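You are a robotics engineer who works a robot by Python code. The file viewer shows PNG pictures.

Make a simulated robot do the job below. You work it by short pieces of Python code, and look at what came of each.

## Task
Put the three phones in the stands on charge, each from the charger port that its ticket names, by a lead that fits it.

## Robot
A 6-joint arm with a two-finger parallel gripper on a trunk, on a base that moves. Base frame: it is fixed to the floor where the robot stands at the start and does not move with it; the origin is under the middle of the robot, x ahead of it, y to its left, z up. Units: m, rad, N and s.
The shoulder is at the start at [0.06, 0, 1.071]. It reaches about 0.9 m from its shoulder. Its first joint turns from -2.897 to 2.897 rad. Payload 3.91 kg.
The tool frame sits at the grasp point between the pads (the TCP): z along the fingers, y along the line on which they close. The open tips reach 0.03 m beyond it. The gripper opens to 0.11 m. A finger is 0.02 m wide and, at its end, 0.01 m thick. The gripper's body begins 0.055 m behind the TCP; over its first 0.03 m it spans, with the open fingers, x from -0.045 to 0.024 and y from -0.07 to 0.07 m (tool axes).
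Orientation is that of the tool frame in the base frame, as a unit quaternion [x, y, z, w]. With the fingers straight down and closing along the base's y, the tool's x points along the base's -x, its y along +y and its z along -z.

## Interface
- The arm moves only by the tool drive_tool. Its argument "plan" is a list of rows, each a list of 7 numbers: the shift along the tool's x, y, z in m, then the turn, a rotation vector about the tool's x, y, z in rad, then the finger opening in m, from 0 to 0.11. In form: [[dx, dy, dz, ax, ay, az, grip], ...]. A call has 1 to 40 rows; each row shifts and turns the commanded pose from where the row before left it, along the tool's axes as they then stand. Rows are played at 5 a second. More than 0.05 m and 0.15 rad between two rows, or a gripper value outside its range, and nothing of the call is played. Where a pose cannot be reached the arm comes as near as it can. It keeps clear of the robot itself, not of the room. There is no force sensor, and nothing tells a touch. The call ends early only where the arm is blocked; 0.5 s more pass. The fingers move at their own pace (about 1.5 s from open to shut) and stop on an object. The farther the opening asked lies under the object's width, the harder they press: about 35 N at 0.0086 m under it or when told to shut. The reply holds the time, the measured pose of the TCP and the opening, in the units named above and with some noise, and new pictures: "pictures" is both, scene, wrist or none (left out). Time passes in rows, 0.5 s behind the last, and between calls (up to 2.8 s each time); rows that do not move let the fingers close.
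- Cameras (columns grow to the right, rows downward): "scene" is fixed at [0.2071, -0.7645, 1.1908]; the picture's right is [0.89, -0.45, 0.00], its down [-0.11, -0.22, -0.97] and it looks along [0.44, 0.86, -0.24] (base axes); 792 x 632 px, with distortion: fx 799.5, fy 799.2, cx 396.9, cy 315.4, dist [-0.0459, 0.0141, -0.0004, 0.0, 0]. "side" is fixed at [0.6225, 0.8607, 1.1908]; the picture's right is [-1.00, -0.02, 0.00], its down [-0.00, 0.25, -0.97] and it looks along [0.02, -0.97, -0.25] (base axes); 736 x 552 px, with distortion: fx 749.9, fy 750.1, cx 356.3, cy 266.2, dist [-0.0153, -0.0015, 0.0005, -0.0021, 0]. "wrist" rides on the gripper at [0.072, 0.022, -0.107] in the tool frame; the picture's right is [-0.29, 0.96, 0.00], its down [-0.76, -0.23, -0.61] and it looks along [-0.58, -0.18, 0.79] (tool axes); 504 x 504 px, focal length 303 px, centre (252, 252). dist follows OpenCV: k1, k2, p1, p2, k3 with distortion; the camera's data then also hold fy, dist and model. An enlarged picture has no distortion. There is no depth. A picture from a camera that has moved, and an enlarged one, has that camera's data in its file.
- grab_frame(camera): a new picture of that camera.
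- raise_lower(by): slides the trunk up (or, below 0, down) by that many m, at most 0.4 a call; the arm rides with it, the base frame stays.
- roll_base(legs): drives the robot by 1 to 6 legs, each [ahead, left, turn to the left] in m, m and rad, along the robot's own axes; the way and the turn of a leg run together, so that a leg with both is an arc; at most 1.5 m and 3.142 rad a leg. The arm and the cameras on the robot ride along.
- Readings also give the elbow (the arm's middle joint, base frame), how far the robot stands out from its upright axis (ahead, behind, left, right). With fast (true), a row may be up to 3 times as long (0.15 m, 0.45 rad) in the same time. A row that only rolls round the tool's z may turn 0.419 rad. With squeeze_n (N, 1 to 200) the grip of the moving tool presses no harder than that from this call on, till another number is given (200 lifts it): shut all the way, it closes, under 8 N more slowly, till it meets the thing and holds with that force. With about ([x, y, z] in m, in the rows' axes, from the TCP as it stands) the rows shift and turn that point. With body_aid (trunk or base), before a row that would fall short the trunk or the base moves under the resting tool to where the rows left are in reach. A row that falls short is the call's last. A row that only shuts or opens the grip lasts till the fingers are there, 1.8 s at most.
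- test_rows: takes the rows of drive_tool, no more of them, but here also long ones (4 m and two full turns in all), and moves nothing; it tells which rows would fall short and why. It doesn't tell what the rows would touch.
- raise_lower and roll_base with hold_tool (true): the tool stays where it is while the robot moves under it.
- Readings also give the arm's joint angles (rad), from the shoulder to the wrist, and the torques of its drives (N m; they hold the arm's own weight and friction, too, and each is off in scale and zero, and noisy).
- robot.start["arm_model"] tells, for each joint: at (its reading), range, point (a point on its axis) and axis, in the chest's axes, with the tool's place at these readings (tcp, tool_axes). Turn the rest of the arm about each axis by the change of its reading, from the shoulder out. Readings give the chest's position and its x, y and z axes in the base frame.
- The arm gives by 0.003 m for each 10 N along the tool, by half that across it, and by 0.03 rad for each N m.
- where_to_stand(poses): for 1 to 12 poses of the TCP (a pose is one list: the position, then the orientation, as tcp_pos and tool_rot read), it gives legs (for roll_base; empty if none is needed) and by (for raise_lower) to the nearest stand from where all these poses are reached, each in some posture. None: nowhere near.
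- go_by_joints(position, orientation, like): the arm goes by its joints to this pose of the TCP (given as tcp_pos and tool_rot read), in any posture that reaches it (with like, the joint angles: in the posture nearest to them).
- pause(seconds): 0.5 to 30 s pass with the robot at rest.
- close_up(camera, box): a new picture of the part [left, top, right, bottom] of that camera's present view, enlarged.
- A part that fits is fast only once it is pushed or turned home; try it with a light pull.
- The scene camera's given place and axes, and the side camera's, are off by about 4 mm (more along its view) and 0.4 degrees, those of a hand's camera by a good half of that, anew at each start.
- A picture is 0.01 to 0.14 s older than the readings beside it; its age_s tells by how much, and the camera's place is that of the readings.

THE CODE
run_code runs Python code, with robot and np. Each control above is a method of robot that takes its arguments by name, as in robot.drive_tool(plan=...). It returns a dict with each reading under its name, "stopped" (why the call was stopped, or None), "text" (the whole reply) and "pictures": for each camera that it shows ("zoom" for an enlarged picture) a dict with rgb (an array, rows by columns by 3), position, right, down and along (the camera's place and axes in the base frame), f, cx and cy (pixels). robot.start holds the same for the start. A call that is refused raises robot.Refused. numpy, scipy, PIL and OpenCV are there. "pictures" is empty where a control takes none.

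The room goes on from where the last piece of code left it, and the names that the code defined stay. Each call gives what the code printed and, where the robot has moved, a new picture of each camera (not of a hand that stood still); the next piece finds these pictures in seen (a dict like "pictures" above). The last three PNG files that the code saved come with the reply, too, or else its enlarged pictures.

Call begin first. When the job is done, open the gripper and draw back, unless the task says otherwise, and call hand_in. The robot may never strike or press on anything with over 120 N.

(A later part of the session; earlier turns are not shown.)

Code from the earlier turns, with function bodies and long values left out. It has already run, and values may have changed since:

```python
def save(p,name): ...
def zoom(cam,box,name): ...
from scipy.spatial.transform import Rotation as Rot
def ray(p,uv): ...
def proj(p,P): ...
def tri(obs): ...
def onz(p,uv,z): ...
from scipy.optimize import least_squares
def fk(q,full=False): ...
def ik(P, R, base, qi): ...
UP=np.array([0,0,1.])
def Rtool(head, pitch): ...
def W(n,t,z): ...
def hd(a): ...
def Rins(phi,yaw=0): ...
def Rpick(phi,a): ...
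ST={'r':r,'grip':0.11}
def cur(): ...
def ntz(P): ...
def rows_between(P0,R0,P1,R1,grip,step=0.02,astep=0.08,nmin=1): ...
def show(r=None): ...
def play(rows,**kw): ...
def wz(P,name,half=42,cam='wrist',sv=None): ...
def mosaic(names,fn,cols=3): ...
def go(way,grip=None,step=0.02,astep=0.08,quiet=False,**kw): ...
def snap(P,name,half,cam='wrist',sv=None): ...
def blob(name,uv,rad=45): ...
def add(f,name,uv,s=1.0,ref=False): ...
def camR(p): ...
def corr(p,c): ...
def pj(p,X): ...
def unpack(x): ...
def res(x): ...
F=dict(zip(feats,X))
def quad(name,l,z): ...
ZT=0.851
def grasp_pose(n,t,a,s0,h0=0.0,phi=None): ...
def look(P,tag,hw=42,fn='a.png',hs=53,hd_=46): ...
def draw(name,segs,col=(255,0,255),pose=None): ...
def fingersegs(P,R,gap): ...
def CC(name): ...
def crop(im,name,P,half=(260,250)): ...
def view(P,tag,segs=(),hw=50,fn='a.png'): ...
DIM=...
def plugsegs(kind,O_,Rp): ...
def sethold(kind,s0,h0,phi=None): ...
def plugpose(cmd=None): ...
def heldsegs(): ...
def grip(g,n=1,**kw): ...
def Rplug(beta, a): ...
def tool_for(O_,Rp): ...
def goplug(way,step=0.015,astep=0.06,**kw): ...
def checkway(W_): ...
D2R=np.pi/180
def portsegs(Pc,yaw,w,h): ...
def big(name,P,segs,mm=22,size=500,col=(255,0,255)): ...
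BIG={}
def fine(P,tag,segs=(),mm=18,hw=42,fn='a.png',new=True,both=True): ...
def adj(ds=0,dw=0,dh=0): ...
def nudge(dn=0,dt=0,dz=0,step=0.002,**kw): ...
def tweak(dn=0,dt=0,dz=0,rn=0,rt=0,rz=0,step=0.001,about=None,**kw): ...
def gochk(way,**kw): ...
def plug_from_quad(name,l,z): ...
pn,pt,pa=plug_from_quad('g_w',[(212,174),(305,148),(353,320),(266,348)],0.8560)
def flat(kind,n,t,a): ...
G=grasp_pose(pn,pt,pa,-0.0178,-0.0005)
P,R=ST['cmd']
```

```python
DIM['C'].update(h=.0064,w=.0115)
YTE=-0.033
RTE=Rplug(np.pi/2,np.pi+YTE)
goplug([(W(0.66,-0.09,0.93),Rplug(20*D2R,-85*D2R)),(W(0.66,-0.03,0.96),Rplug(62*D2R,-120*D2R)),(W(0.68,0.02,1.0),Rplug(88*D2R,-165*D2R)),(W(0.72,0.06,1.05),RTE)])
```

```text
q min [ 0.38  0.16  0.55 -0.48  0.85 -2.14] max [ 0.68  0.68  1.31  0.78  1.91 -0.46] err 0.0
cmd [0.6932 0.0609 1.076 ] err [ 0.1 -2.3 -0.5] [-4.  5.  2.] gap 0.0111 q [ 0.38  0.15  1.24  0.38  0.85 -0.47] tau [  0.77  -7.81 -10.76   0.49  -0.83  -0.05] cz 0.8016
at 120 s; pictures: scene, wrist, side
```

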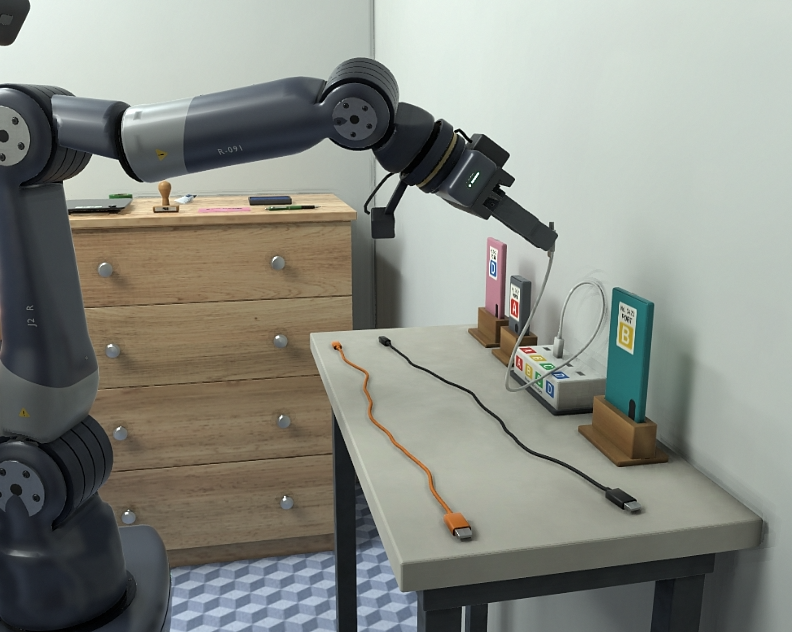

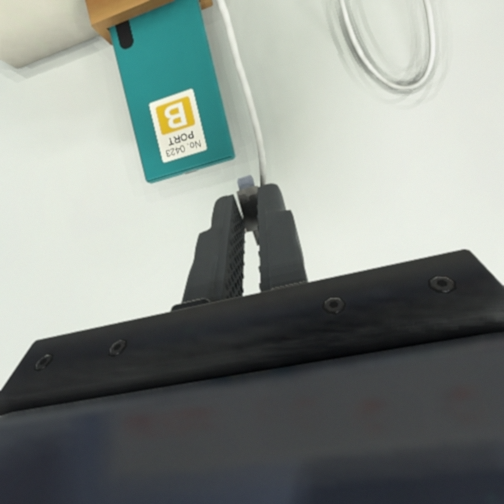

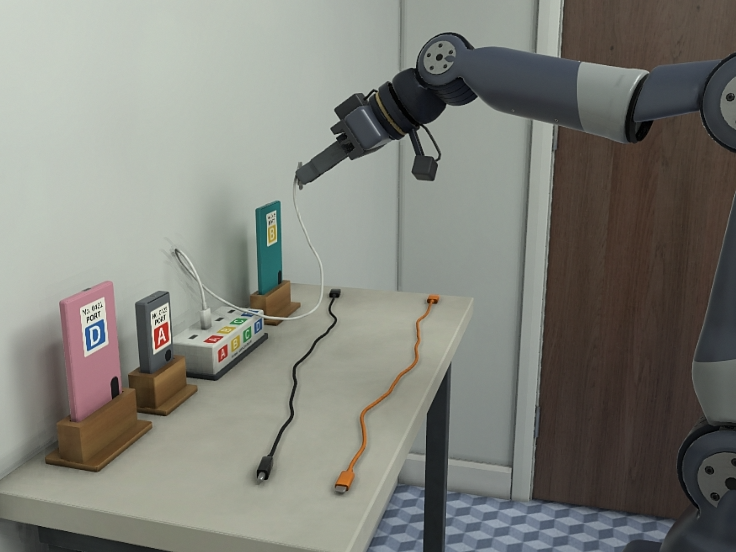

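```python
fine(plugpose()[0]+UP*0.01,'h',heldsegs(),mm=35,hw=70)
```

```text
at 120 s; pictures: a.png
```

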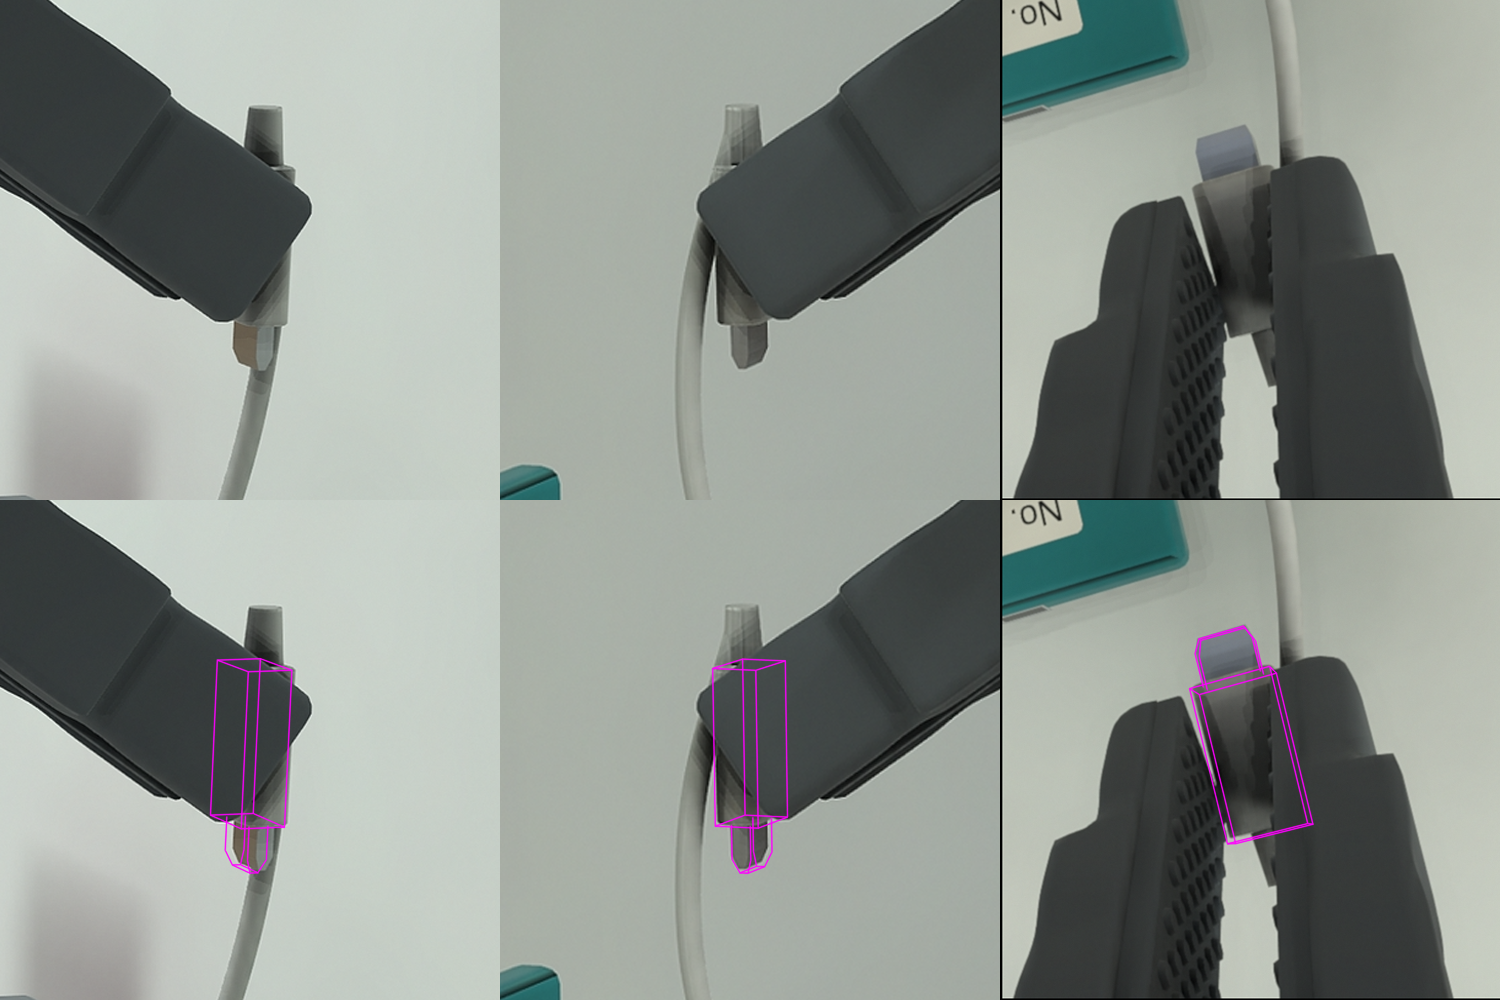

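```python
goplug([(W(0.805,0.075,1.045),RTE),(W(0.802,0.02,1.04),RTE),(F['teal']+W(0,0.0015,0.016),RTE)])
fine(F['teal']+UP*0.01,'h',heldsegs()+portsegs(F['teal'],YTE,.010,.004),mm=18)
```

```text
q min [ 0.27  0.19  0.96  0.26  0.83 -0.53] max [ 0.43  0.41  1.21  0.43  0.88 -0.32] err 0.0
cmd [0.761  0.0092 1.0551] err [ 0.4 -1.6  0.4] [-3.  5. 10.] gap 0.0111 q [ 0.43  0.39  1.03  0.44  0.86 -0.54] tau [  0.07 -11.76 -10.42   0.42  -0.87  -0.05] cz 0.8016
at 123 s; pictures: scene, wrist, side, a.png
```

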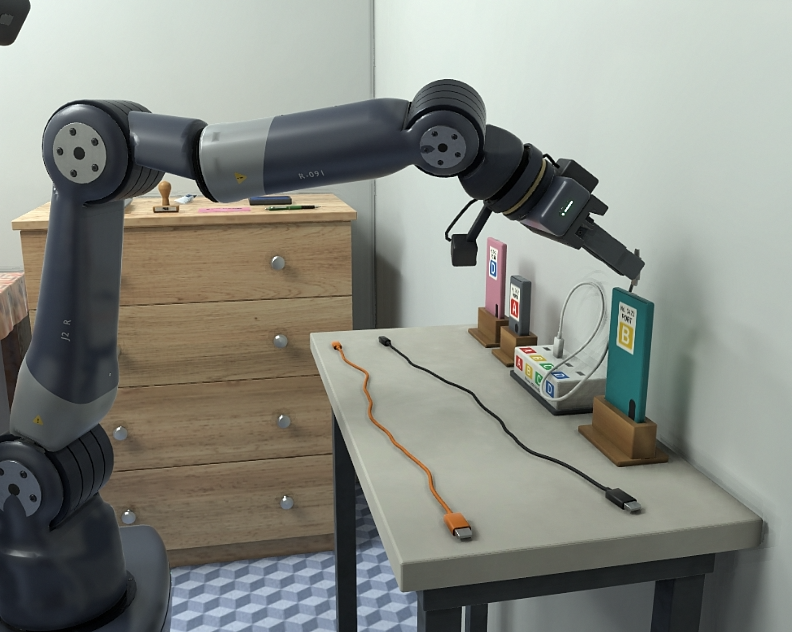

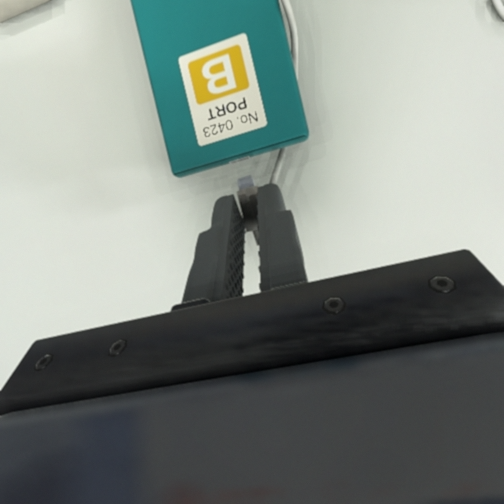

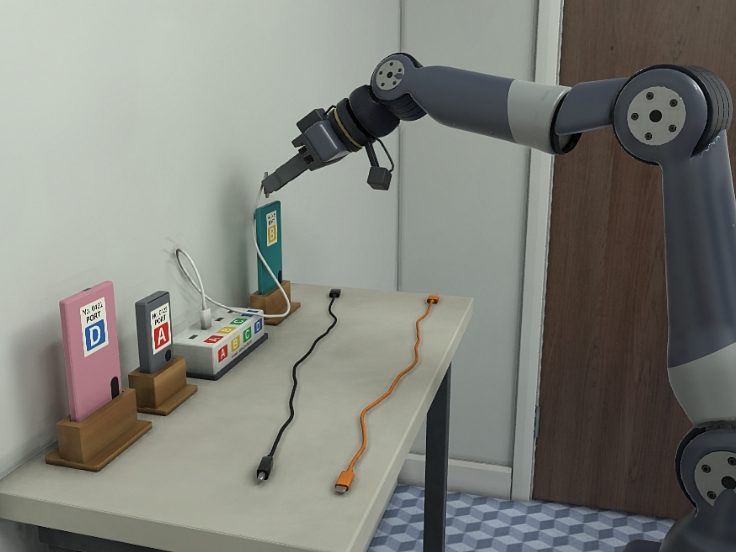

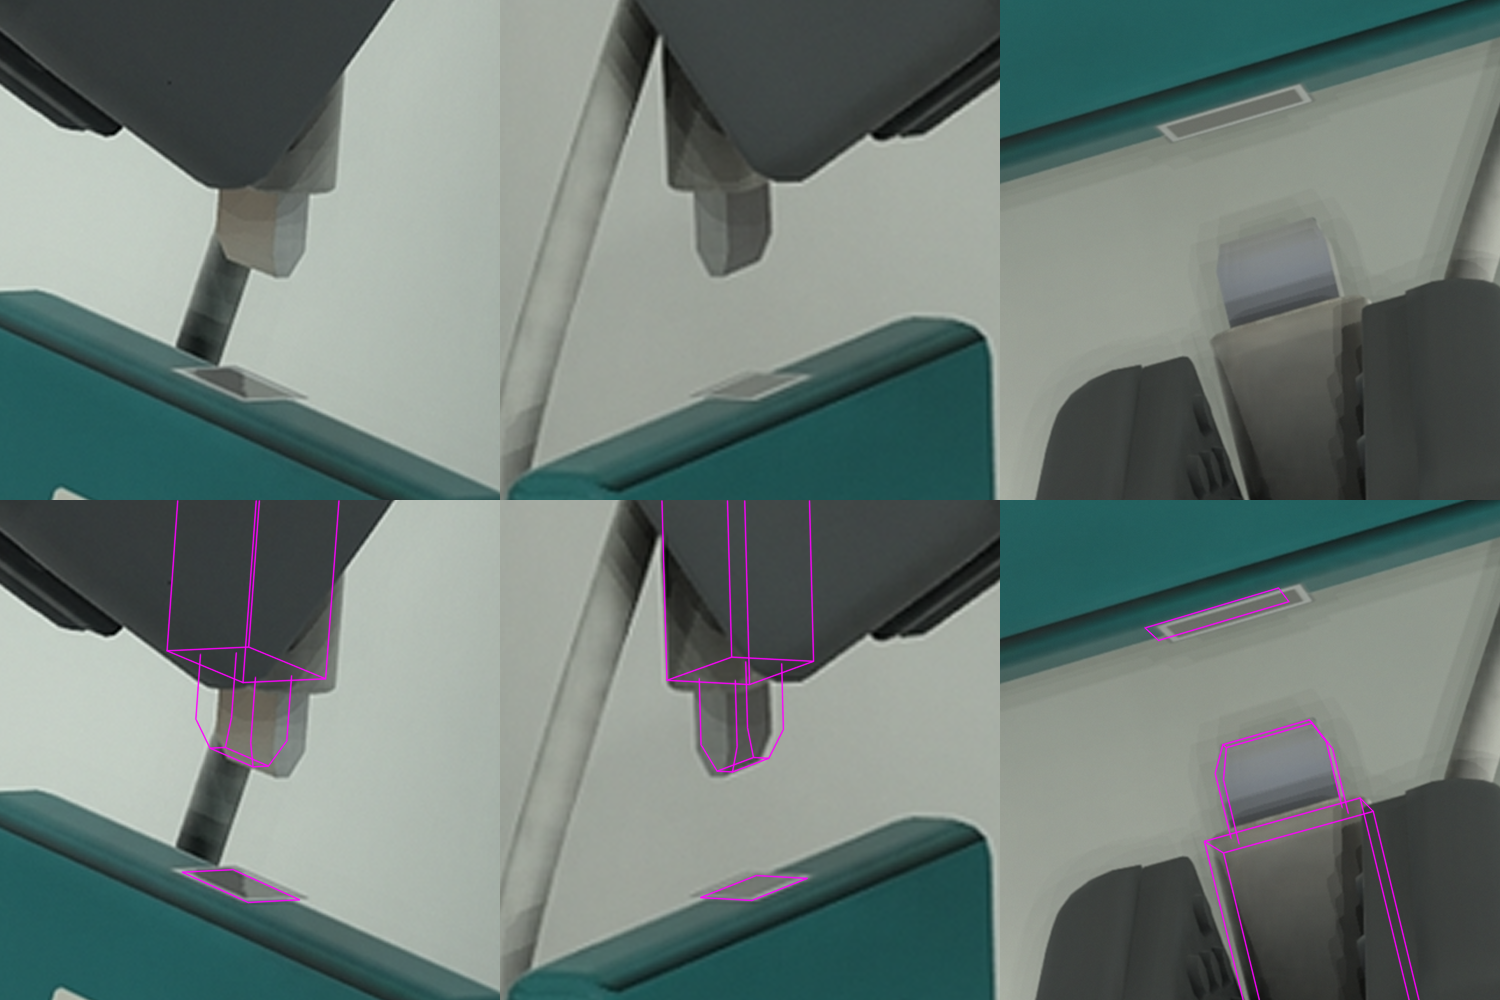

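```python
def rel(Xp,tag,sc=None,sd=None,w=None):
    obs=[(BIG[tag+k],np.array(v[0],float)-np.array(v[1],float),s) for k,v,s in(('_sc',sc,1),('_sd',sd,1),('_w',w,1)) if v is not None]
    f=lambda d: np.concatenate([(pj(q,Xp+W(*d)*1e-3)-pj(q,Xp)-duv)/s for q,duv,s in obs])
    s=least_squares(f,np.zeros(3)); print('tip - port (n,t,z) mm',np.round(s.x,2),'res',np.round(s.fun,1)); return s.x
d=rel(F['teal'],'h',((260,266),(240,384)),((236,268),(252,387)),((268,231),(235,113)))
nudge(-d[0],-d[1],-(d[2]-2.0))
fine(F['teal']+UP*0.005,'h',(),mm=12)
```

```text
tip - port (n,t,z) mm [0.96 0.12 8.61] res [-0.3  0.4 -0.1  0.4  0.1  0.8]
cmd [0.76   0.0091 1.0485] err [ 2.1 -0.7  0.1] [-3.  3.  5.] gap 0.0111 q [ 0.44  0.38  1.05  0.44  0.84 -0.55] tau [  0.01 -11.46 -10.91   0.54  -0.78  -0.04] cz 0.8016
at 124 s; pictures: scene, wrist, side, a.png
```

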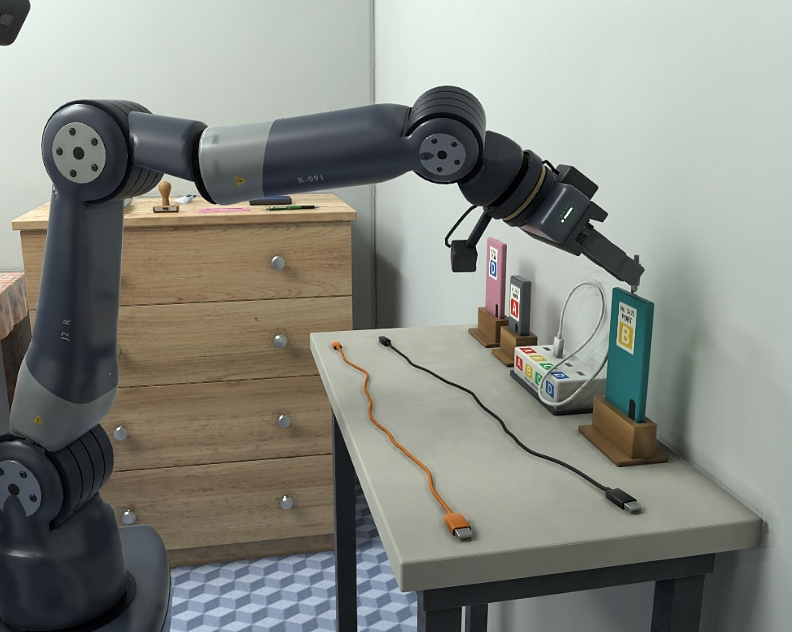

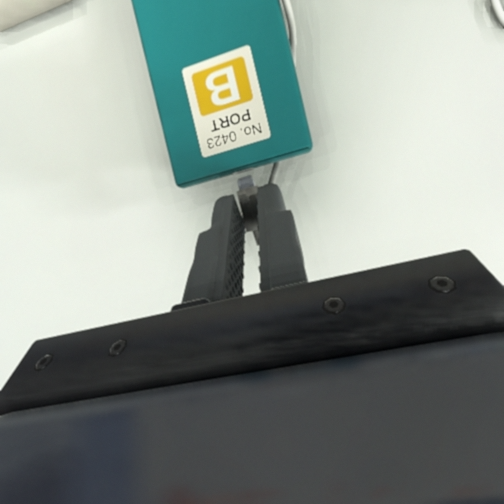

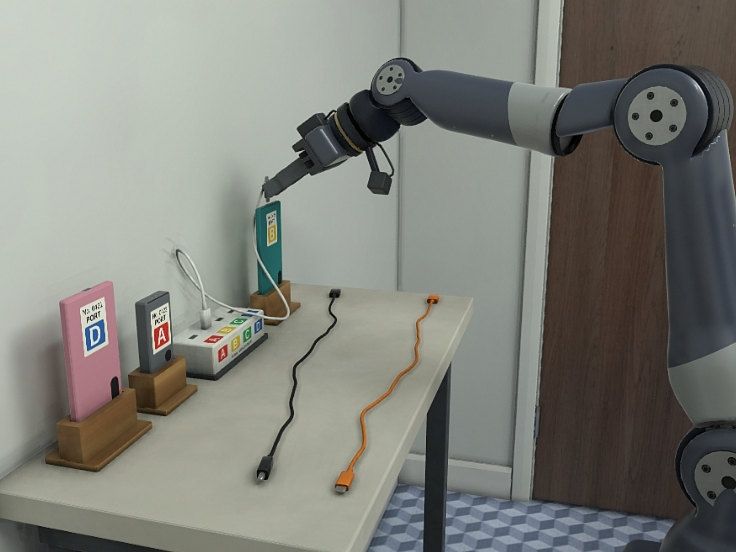

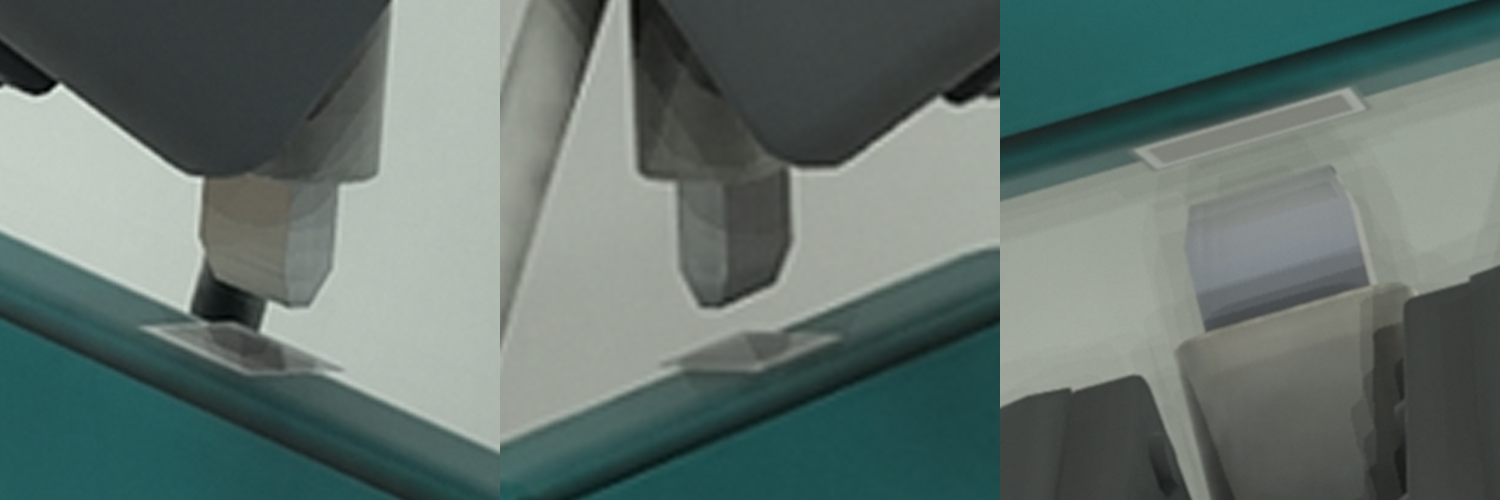

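```python
d=rel(F['teal'],'h',((263,290),(242,348)),((236,295),(252,352)),((262,187),(251,129)))
nudge(-d[0],-d[1],-1.5)
fine(F['teal']+UP*0.005,'h',(),mm=12)
```

```text
tip - port (n,t,z) mm [ 0.79 -0.23  2.73] res [ 0.4  2.8  0.9 -0.7  1.8  1.6]
cmd [0.7592 0.0093 1.047 ] err [0.  1.  0.3] [-5.  1.  4.] gap 0.0111 q [ 0.44  0.38  1.06  0.45  0.83 -0.56] tau [  0.39 -11.13 -11.18   0.45  -0.68  -0.01] cz 0.8016
at 125 s; pictures: scene, wrist, side, a.png
```

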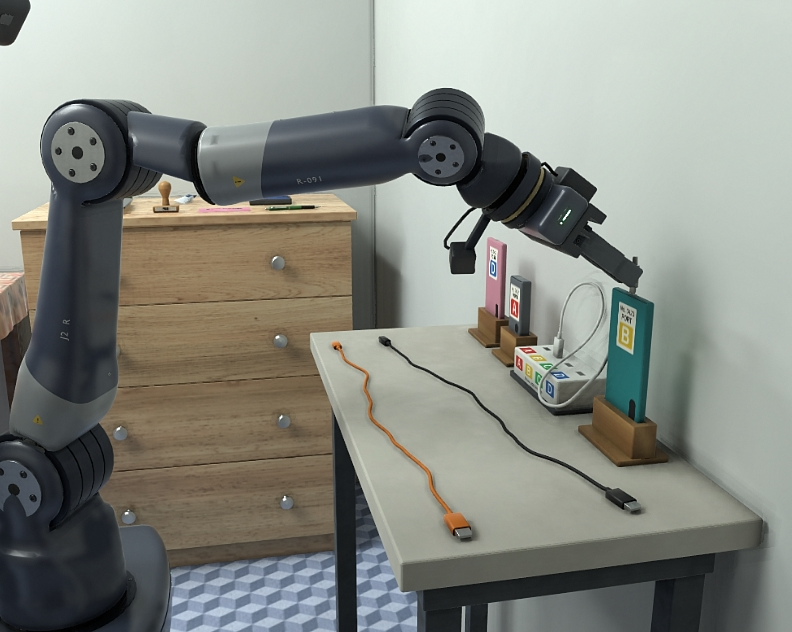

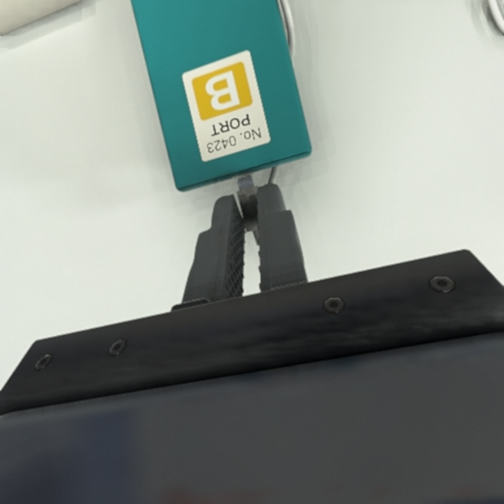

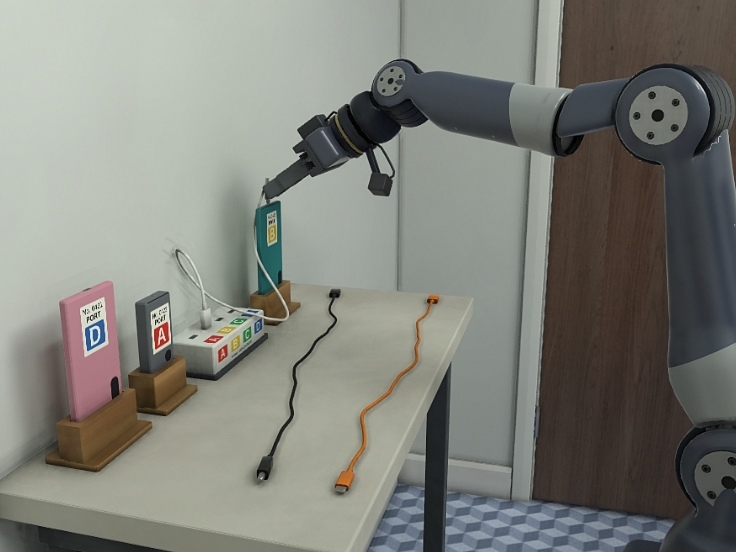

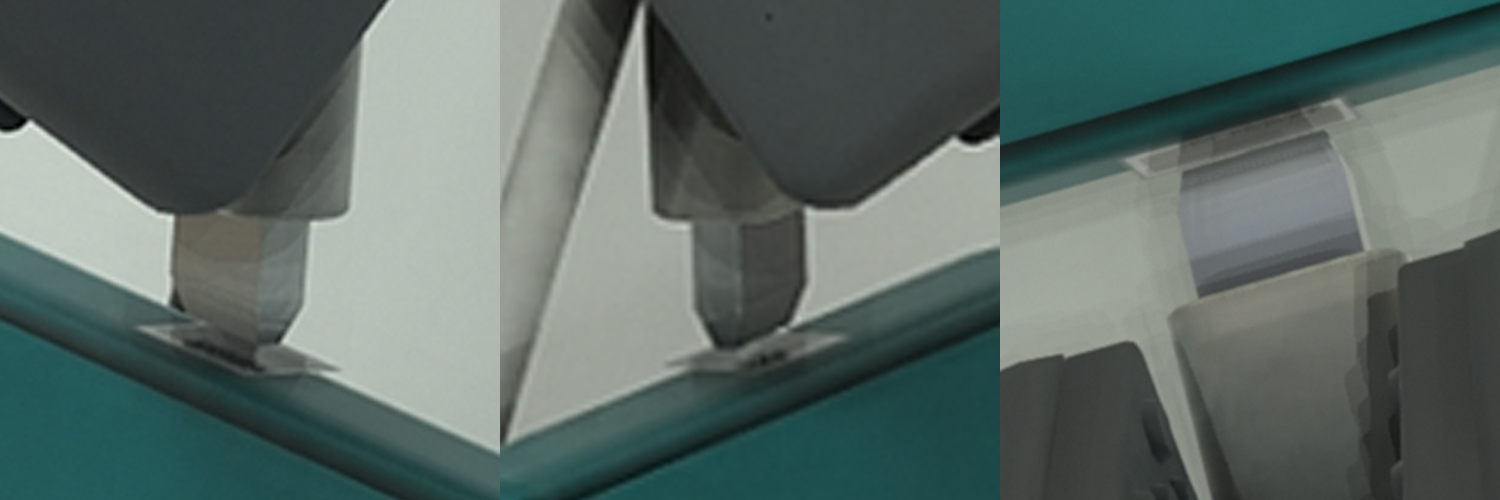

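```python
d=rel(F['teal'],'h',((235,330),(237,349)),((250,336),(257,353)),((255,151),(241,138)))
nudge(0,-0.5,0)
nudge(0.3,0,-4,step=0.001)
fine(F['teal']+UP*0.005,'h',(),mm=12)
```

```text
tip - port (n,t,z) mm [0.12 0.5  0.83] res [ 0.2 -0.1  0.5  1.5  0.4  1.3]
cmd [0.7592 0.0088 1.047 ] err [-0.1  0.4 -0.1] [-4.  2.  7.] gap 0.0111 q [ 0.44  0.38  1.06  0.45  0.83 -0.56] tau [  1.01 -10.67 -10.92   0.39  -0.77  -0.09] cz 0.8016
cmd [0.7595 0.0088 1.043 ] err [ 0.2 -1.3  2.5] [-3. -2.  7.] gap 0.0111 q [ 0.44  0.38  1.07  0.45  0.82 -0.56] tau [ 0.13 -9.48 -7.48  0.23 -0.19 -0.08] cz 0.8017
at 126 s; pictures: scene, wrist, side, a.png
```

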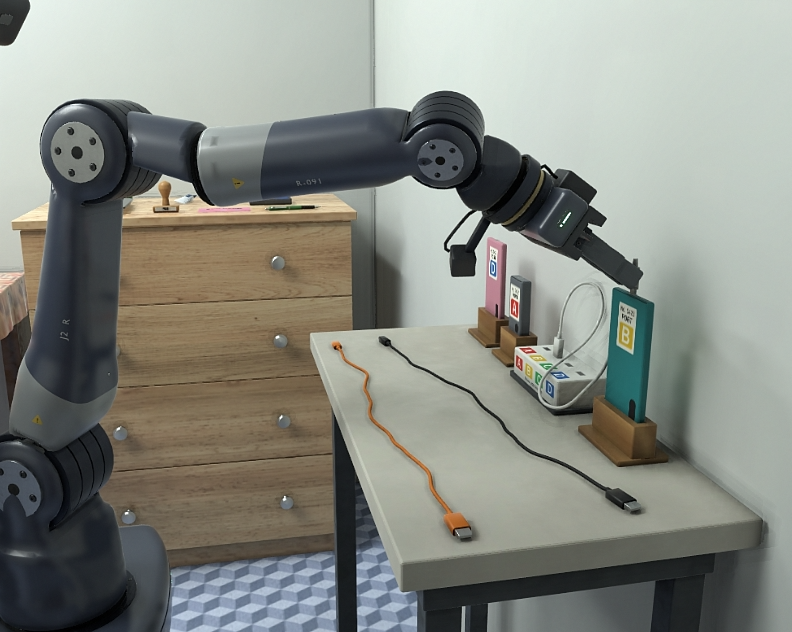

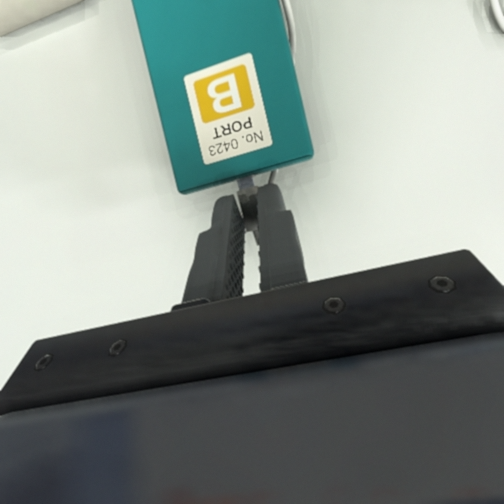

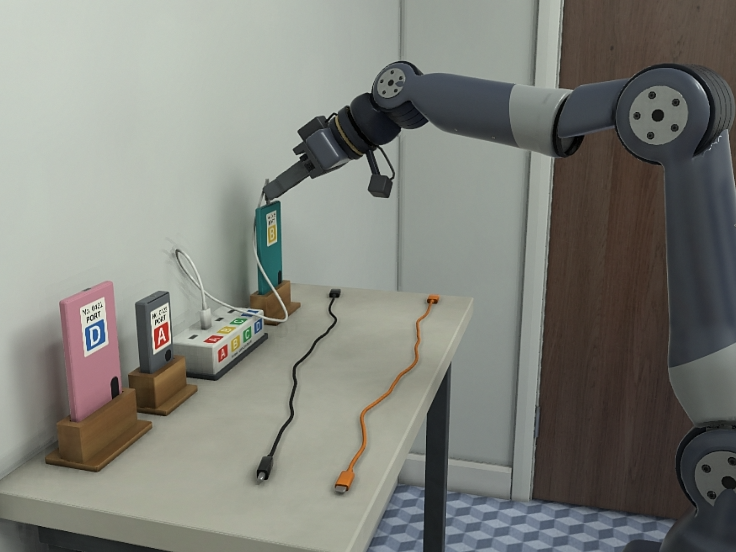

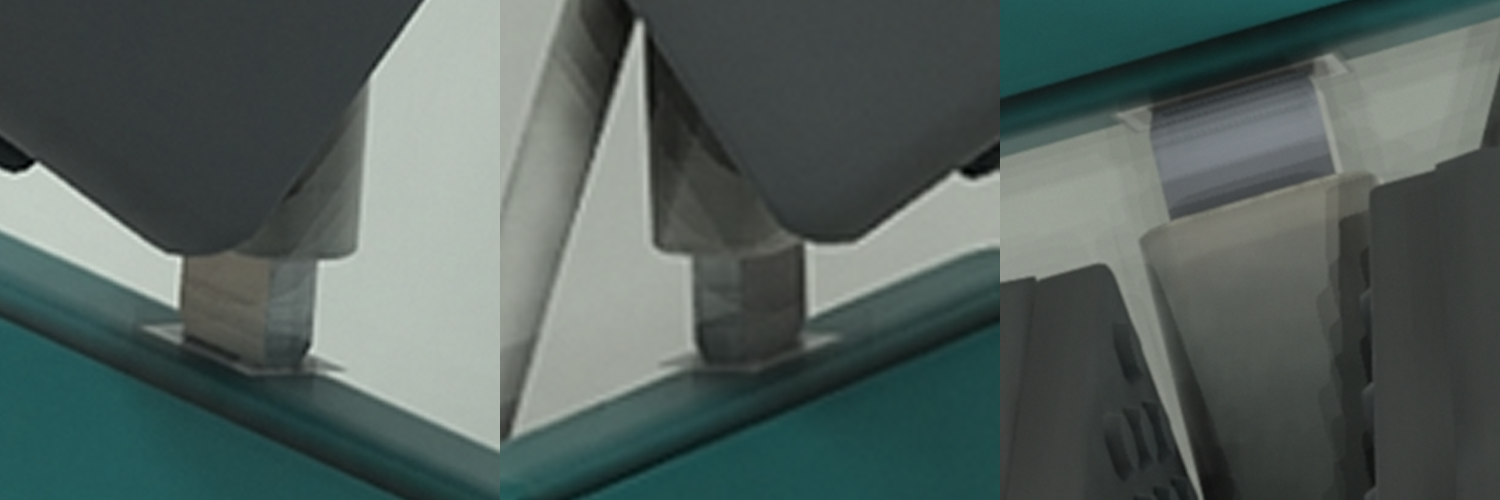

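```python
tweak(dn=0.6,dz=-5,rt=6)
fine(F['teal']+UP*0.005,'h',(),mm=12)
```

```text
cmd [0.7603 0.0088 1.0382] err [ 0.2 -0.3  4.2] [ -5. -10.   6.] gap 0.0111 q [ 0.44  0.38  1.08  0.46  0.82 -0.57] tau [-0.12 -6.89 -4.93 -0.35  0.58  0.05] cz 0.8014
at 128 s; pictures: scene, wrist, side, a.png
```

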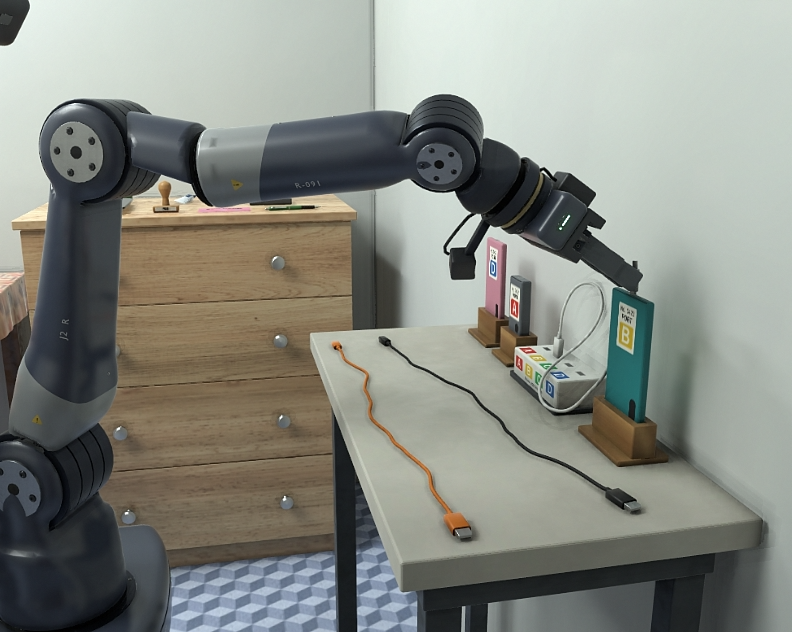

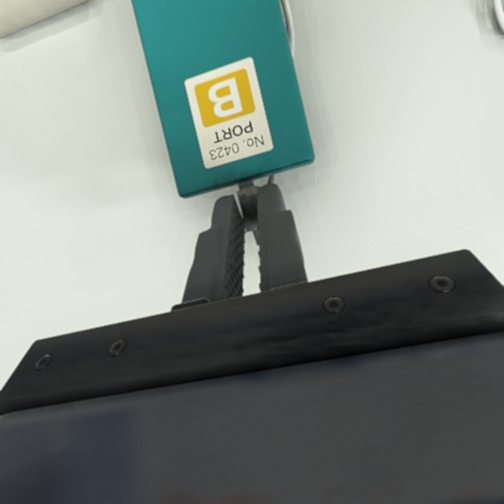

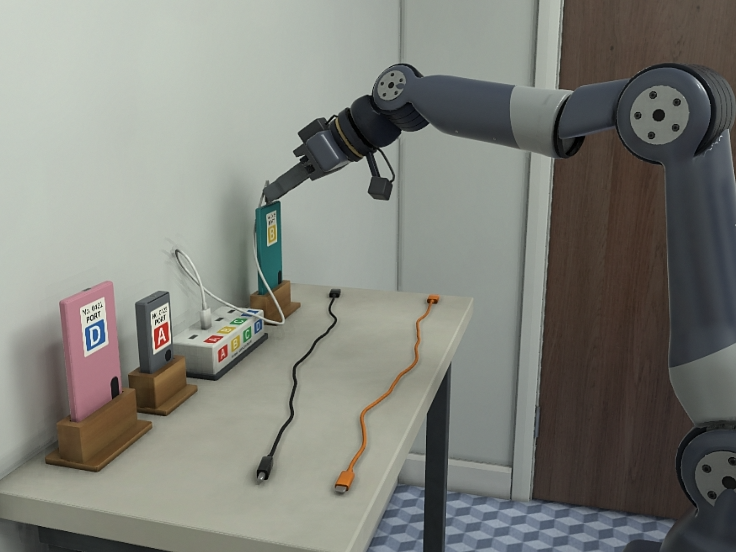

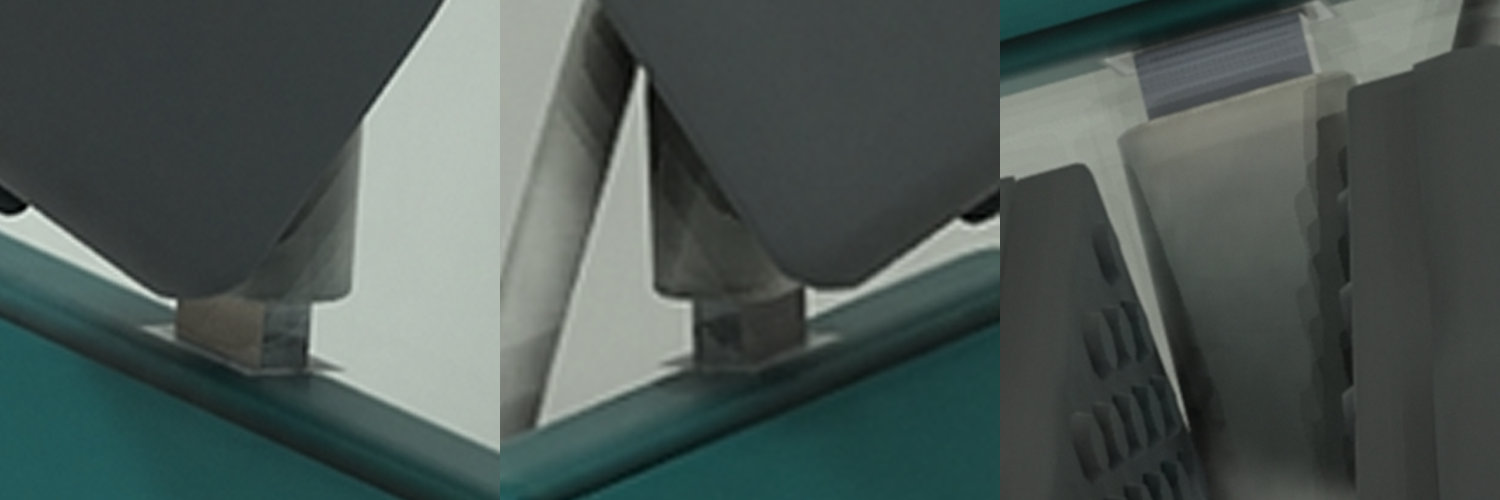

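```python
tweak(dn=0.7,dz=-4.5,rt=5)
fine(F['teal']+UP*0.002,'h',(),mm=12)
```

```text
cmd [0.7611 0.0088 1.0338] err [-1.3 -1.1  5.5] [ -5. -15.   6.] gap 0.0111 q [ 0.44  0.38  1.09  0.46  0.8  -0.58] tau [ 1.26 -6.59 -4.28 -0.58  0.53 -0.04] cz 0.8013
at 129 s; pictures: scene, wrist, side, a.png
```

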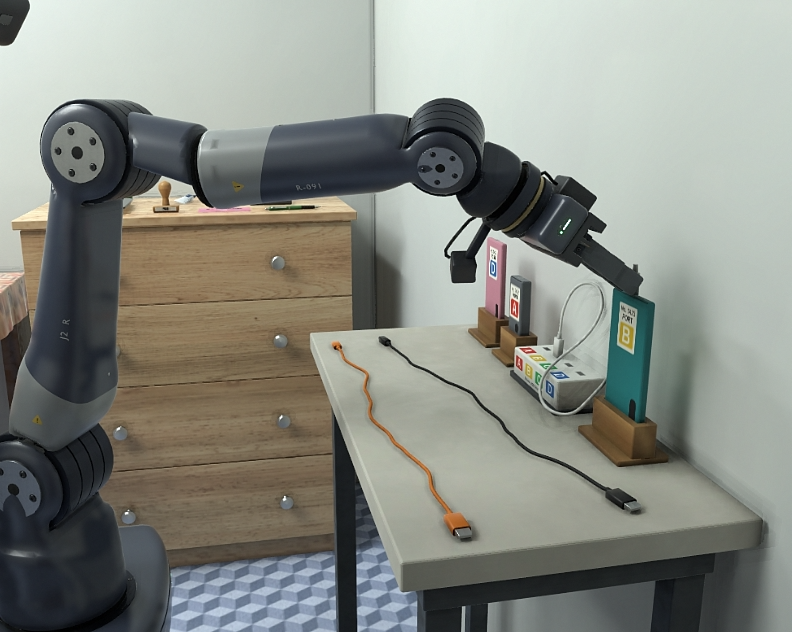

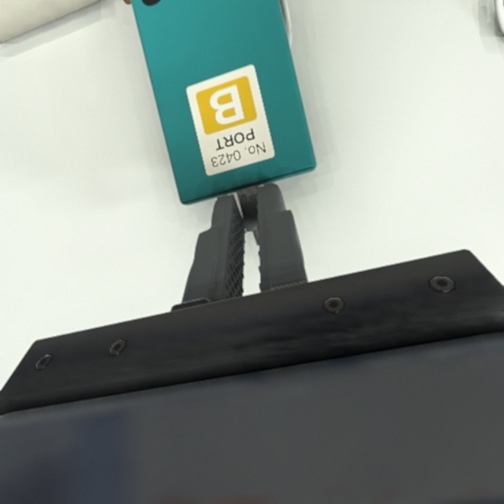

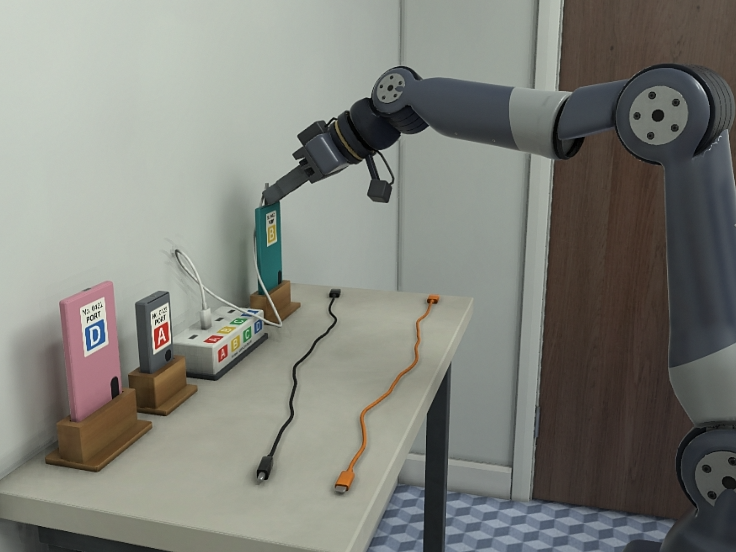

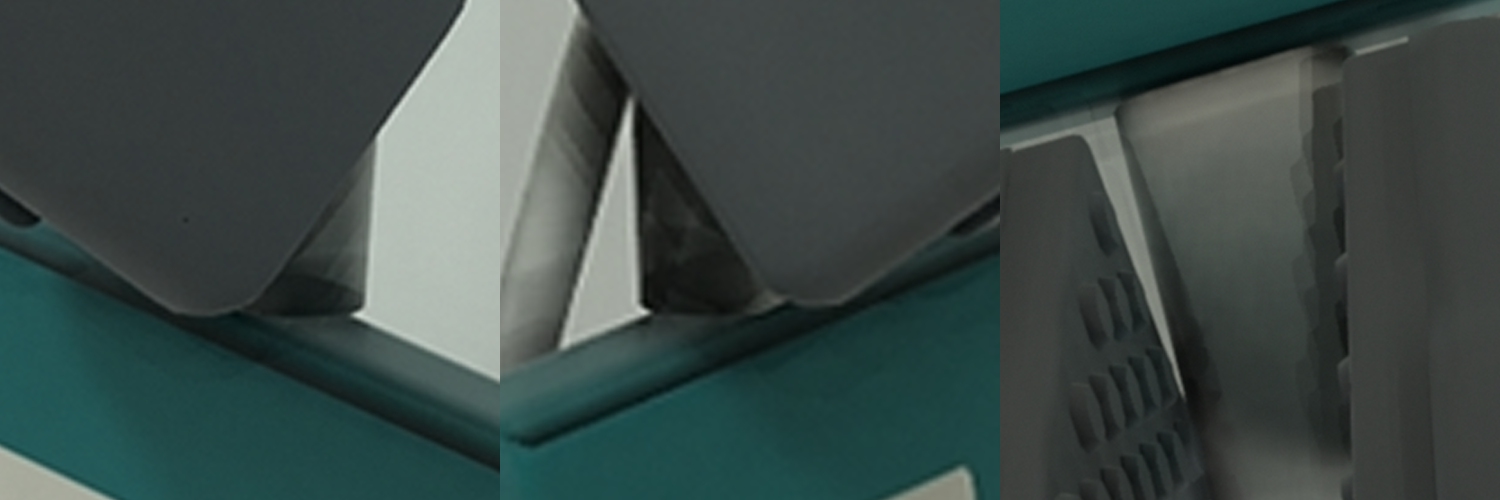

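```python
tweak(dn=0.4,dz=-3,rt=4)
look(F['teal']+UP*0.002,'h2')
Rn=tool_for(F['teal'],RTE)[1]
go([(W(0.7600,0.0088,1.0390),Rn)],step=0.002,astep=0.01)
look(F['teal']+UP*0.002,'h3')
mosaic([big(t+k,F['teal']+UP*0.002,(),12) for t in('h2','h3') for k in('_sc','_sd','_w')],'a.png')
```

```text
cmd [0.7616 0.0088 1.0309] err [-1.4 -0.9  8.2] [ -3. -21.   2.] gap 0.0111 q [ 0.43  0.38  1.09  0.46  0.8  -0.57] tau [ 0.02 -4.81 -0.32 -0.9   1.35 -0.02] cz 0.8014
cmd [0.76   0.0088 1.039 ] err [-0.5 -0.9  0.3] [-2.  1.  3.] gap 0.0111 q [ 0.43  0.38  1.09  0.46  0.81 -0.56] tau [ 0.06 -9.98 -8.11  0.37 -0.2  -0.09] cz 0.8014
at 132 s; pictures: scene, wrist, side, a.png
```

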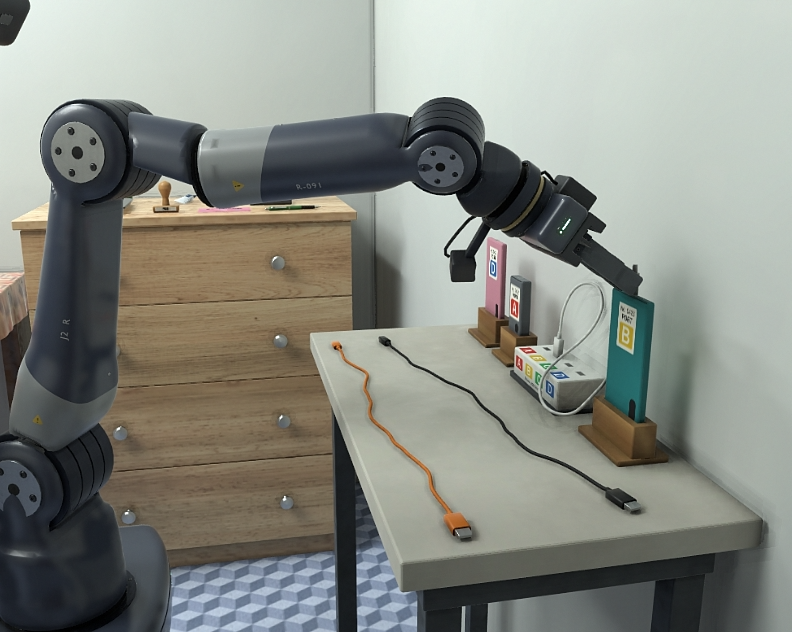

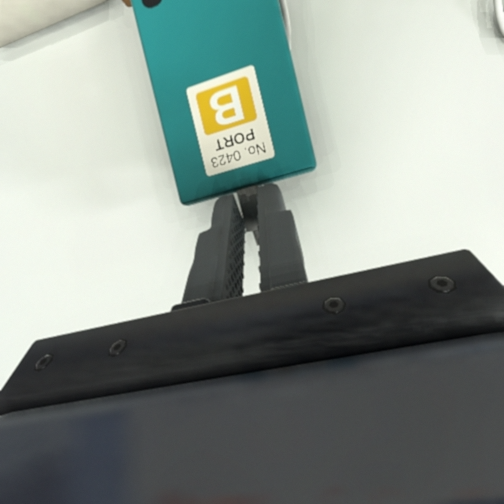

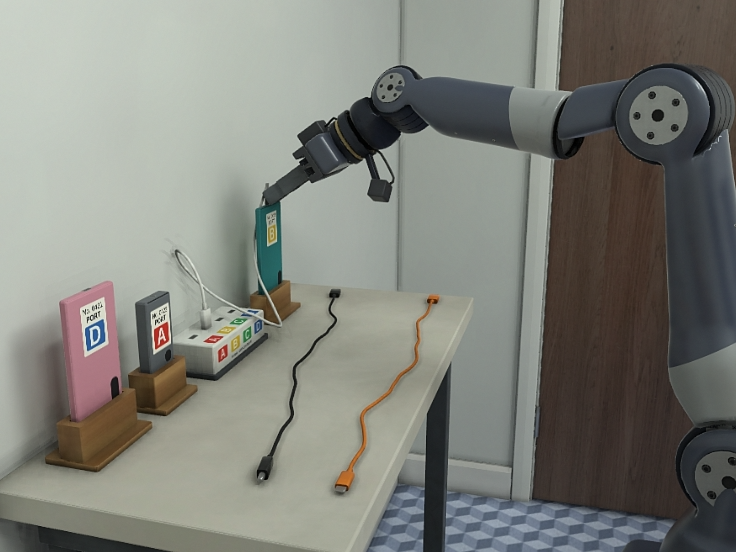

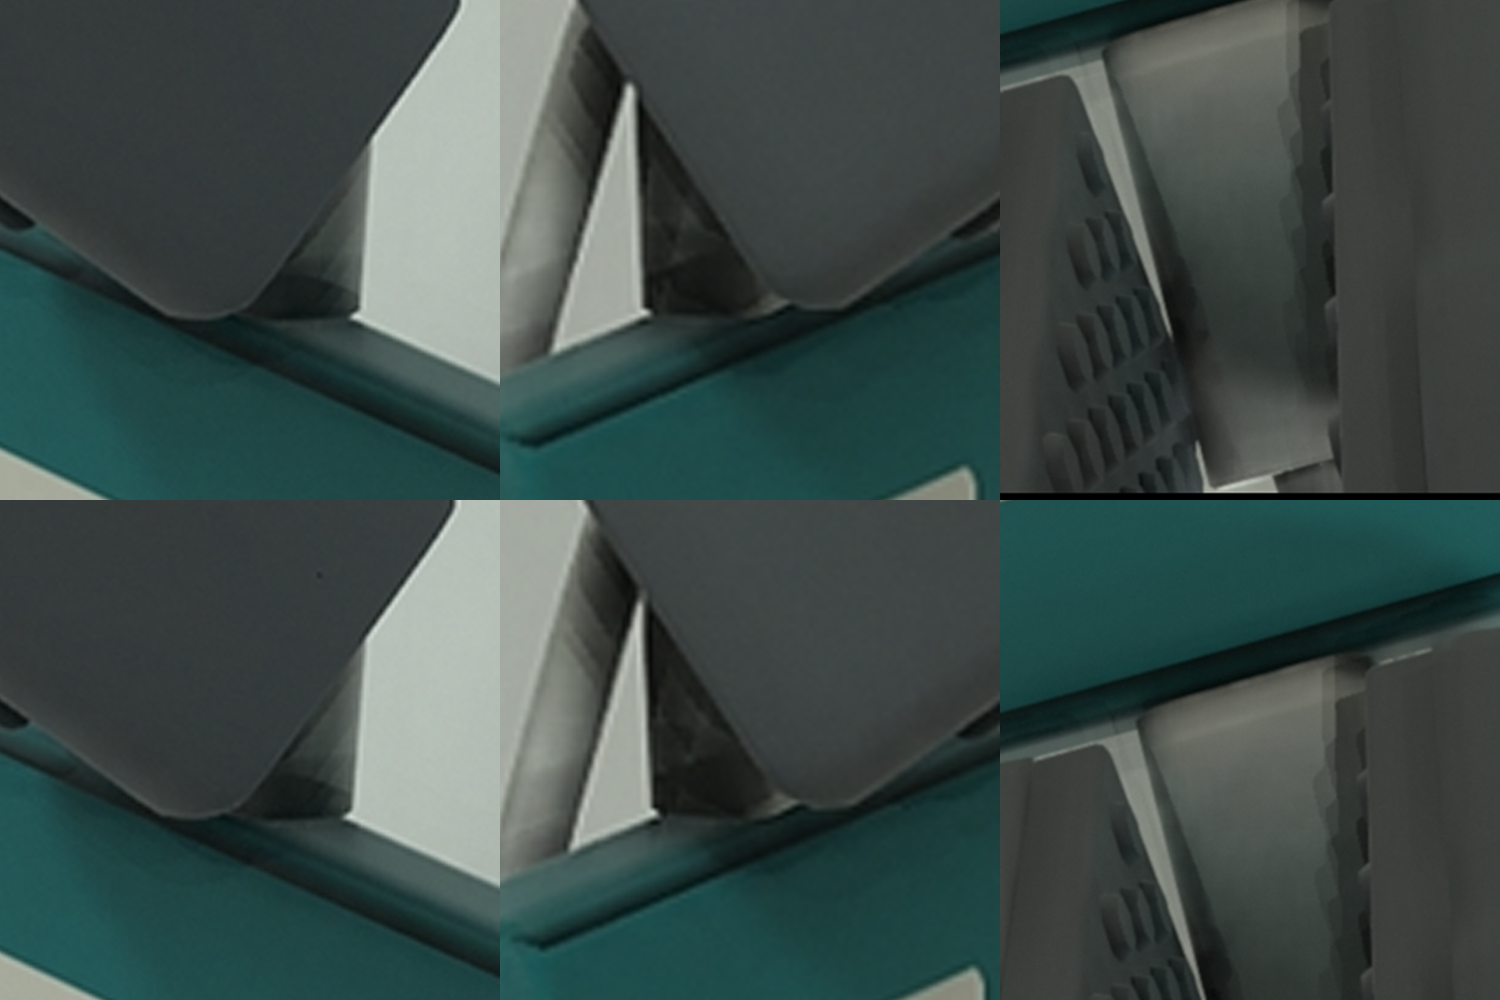

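```python
nudge(dz=2.5,step=0.001)
look(F['teal']+UP*0.002,'h2')
nudge(dz=-2.8,step=0.001)
grip(0.02,3)
P,R=ST['cmd']
go([(P-R[:,2]*0.035,R)],step=0.007)
look(F['teal']+UP*0.01,'h3')
mosaic([big('h2'+k,F['teal']+UP*0.002,(),12) for k in('_sc','_sd','_w')]+[big('h3'+k,F['teal']+UP*0.012,(),22) for k in('_sc','_sd','_w')],'a.png')
```

```text
cmd [0.76   0.0088 1.0415] err [-0.4 -0.8 -1.3] [-3.  9. -1.] gap 0.0111 q [ 0.43  0.38  1.08  0.45  0.82 -0.56] tau [ -0.02 -11.79 -12.9    0.53  -0.99   0.05] cz 0.8012
cmd [0.76   0.0088 1.0387] err [ 0.1 -1.   0. ] [-2.  1.  3.] gap 0.0111 q [ 0.44  0.38  1.09  0.46  0.81 -0.57] tau [  0.3  -10.6   -8.63   0.45  -0.37  -0.09] cz 0.8014
gap 0.0203 None
cmd [0.7313 0.0097 1.0588] err [-0.4 -1.1 -1.1] [-1.  1.  2.] gap 0.0203 q [ 0.46  0.3   1.13  0.47  0.85 -0.58] tau [  0.64 -10.17 -10.8    0.61  -0.72  -0.07] cz 0.8013
at 136 s; pictures: scene, wrist, side, a.png
```

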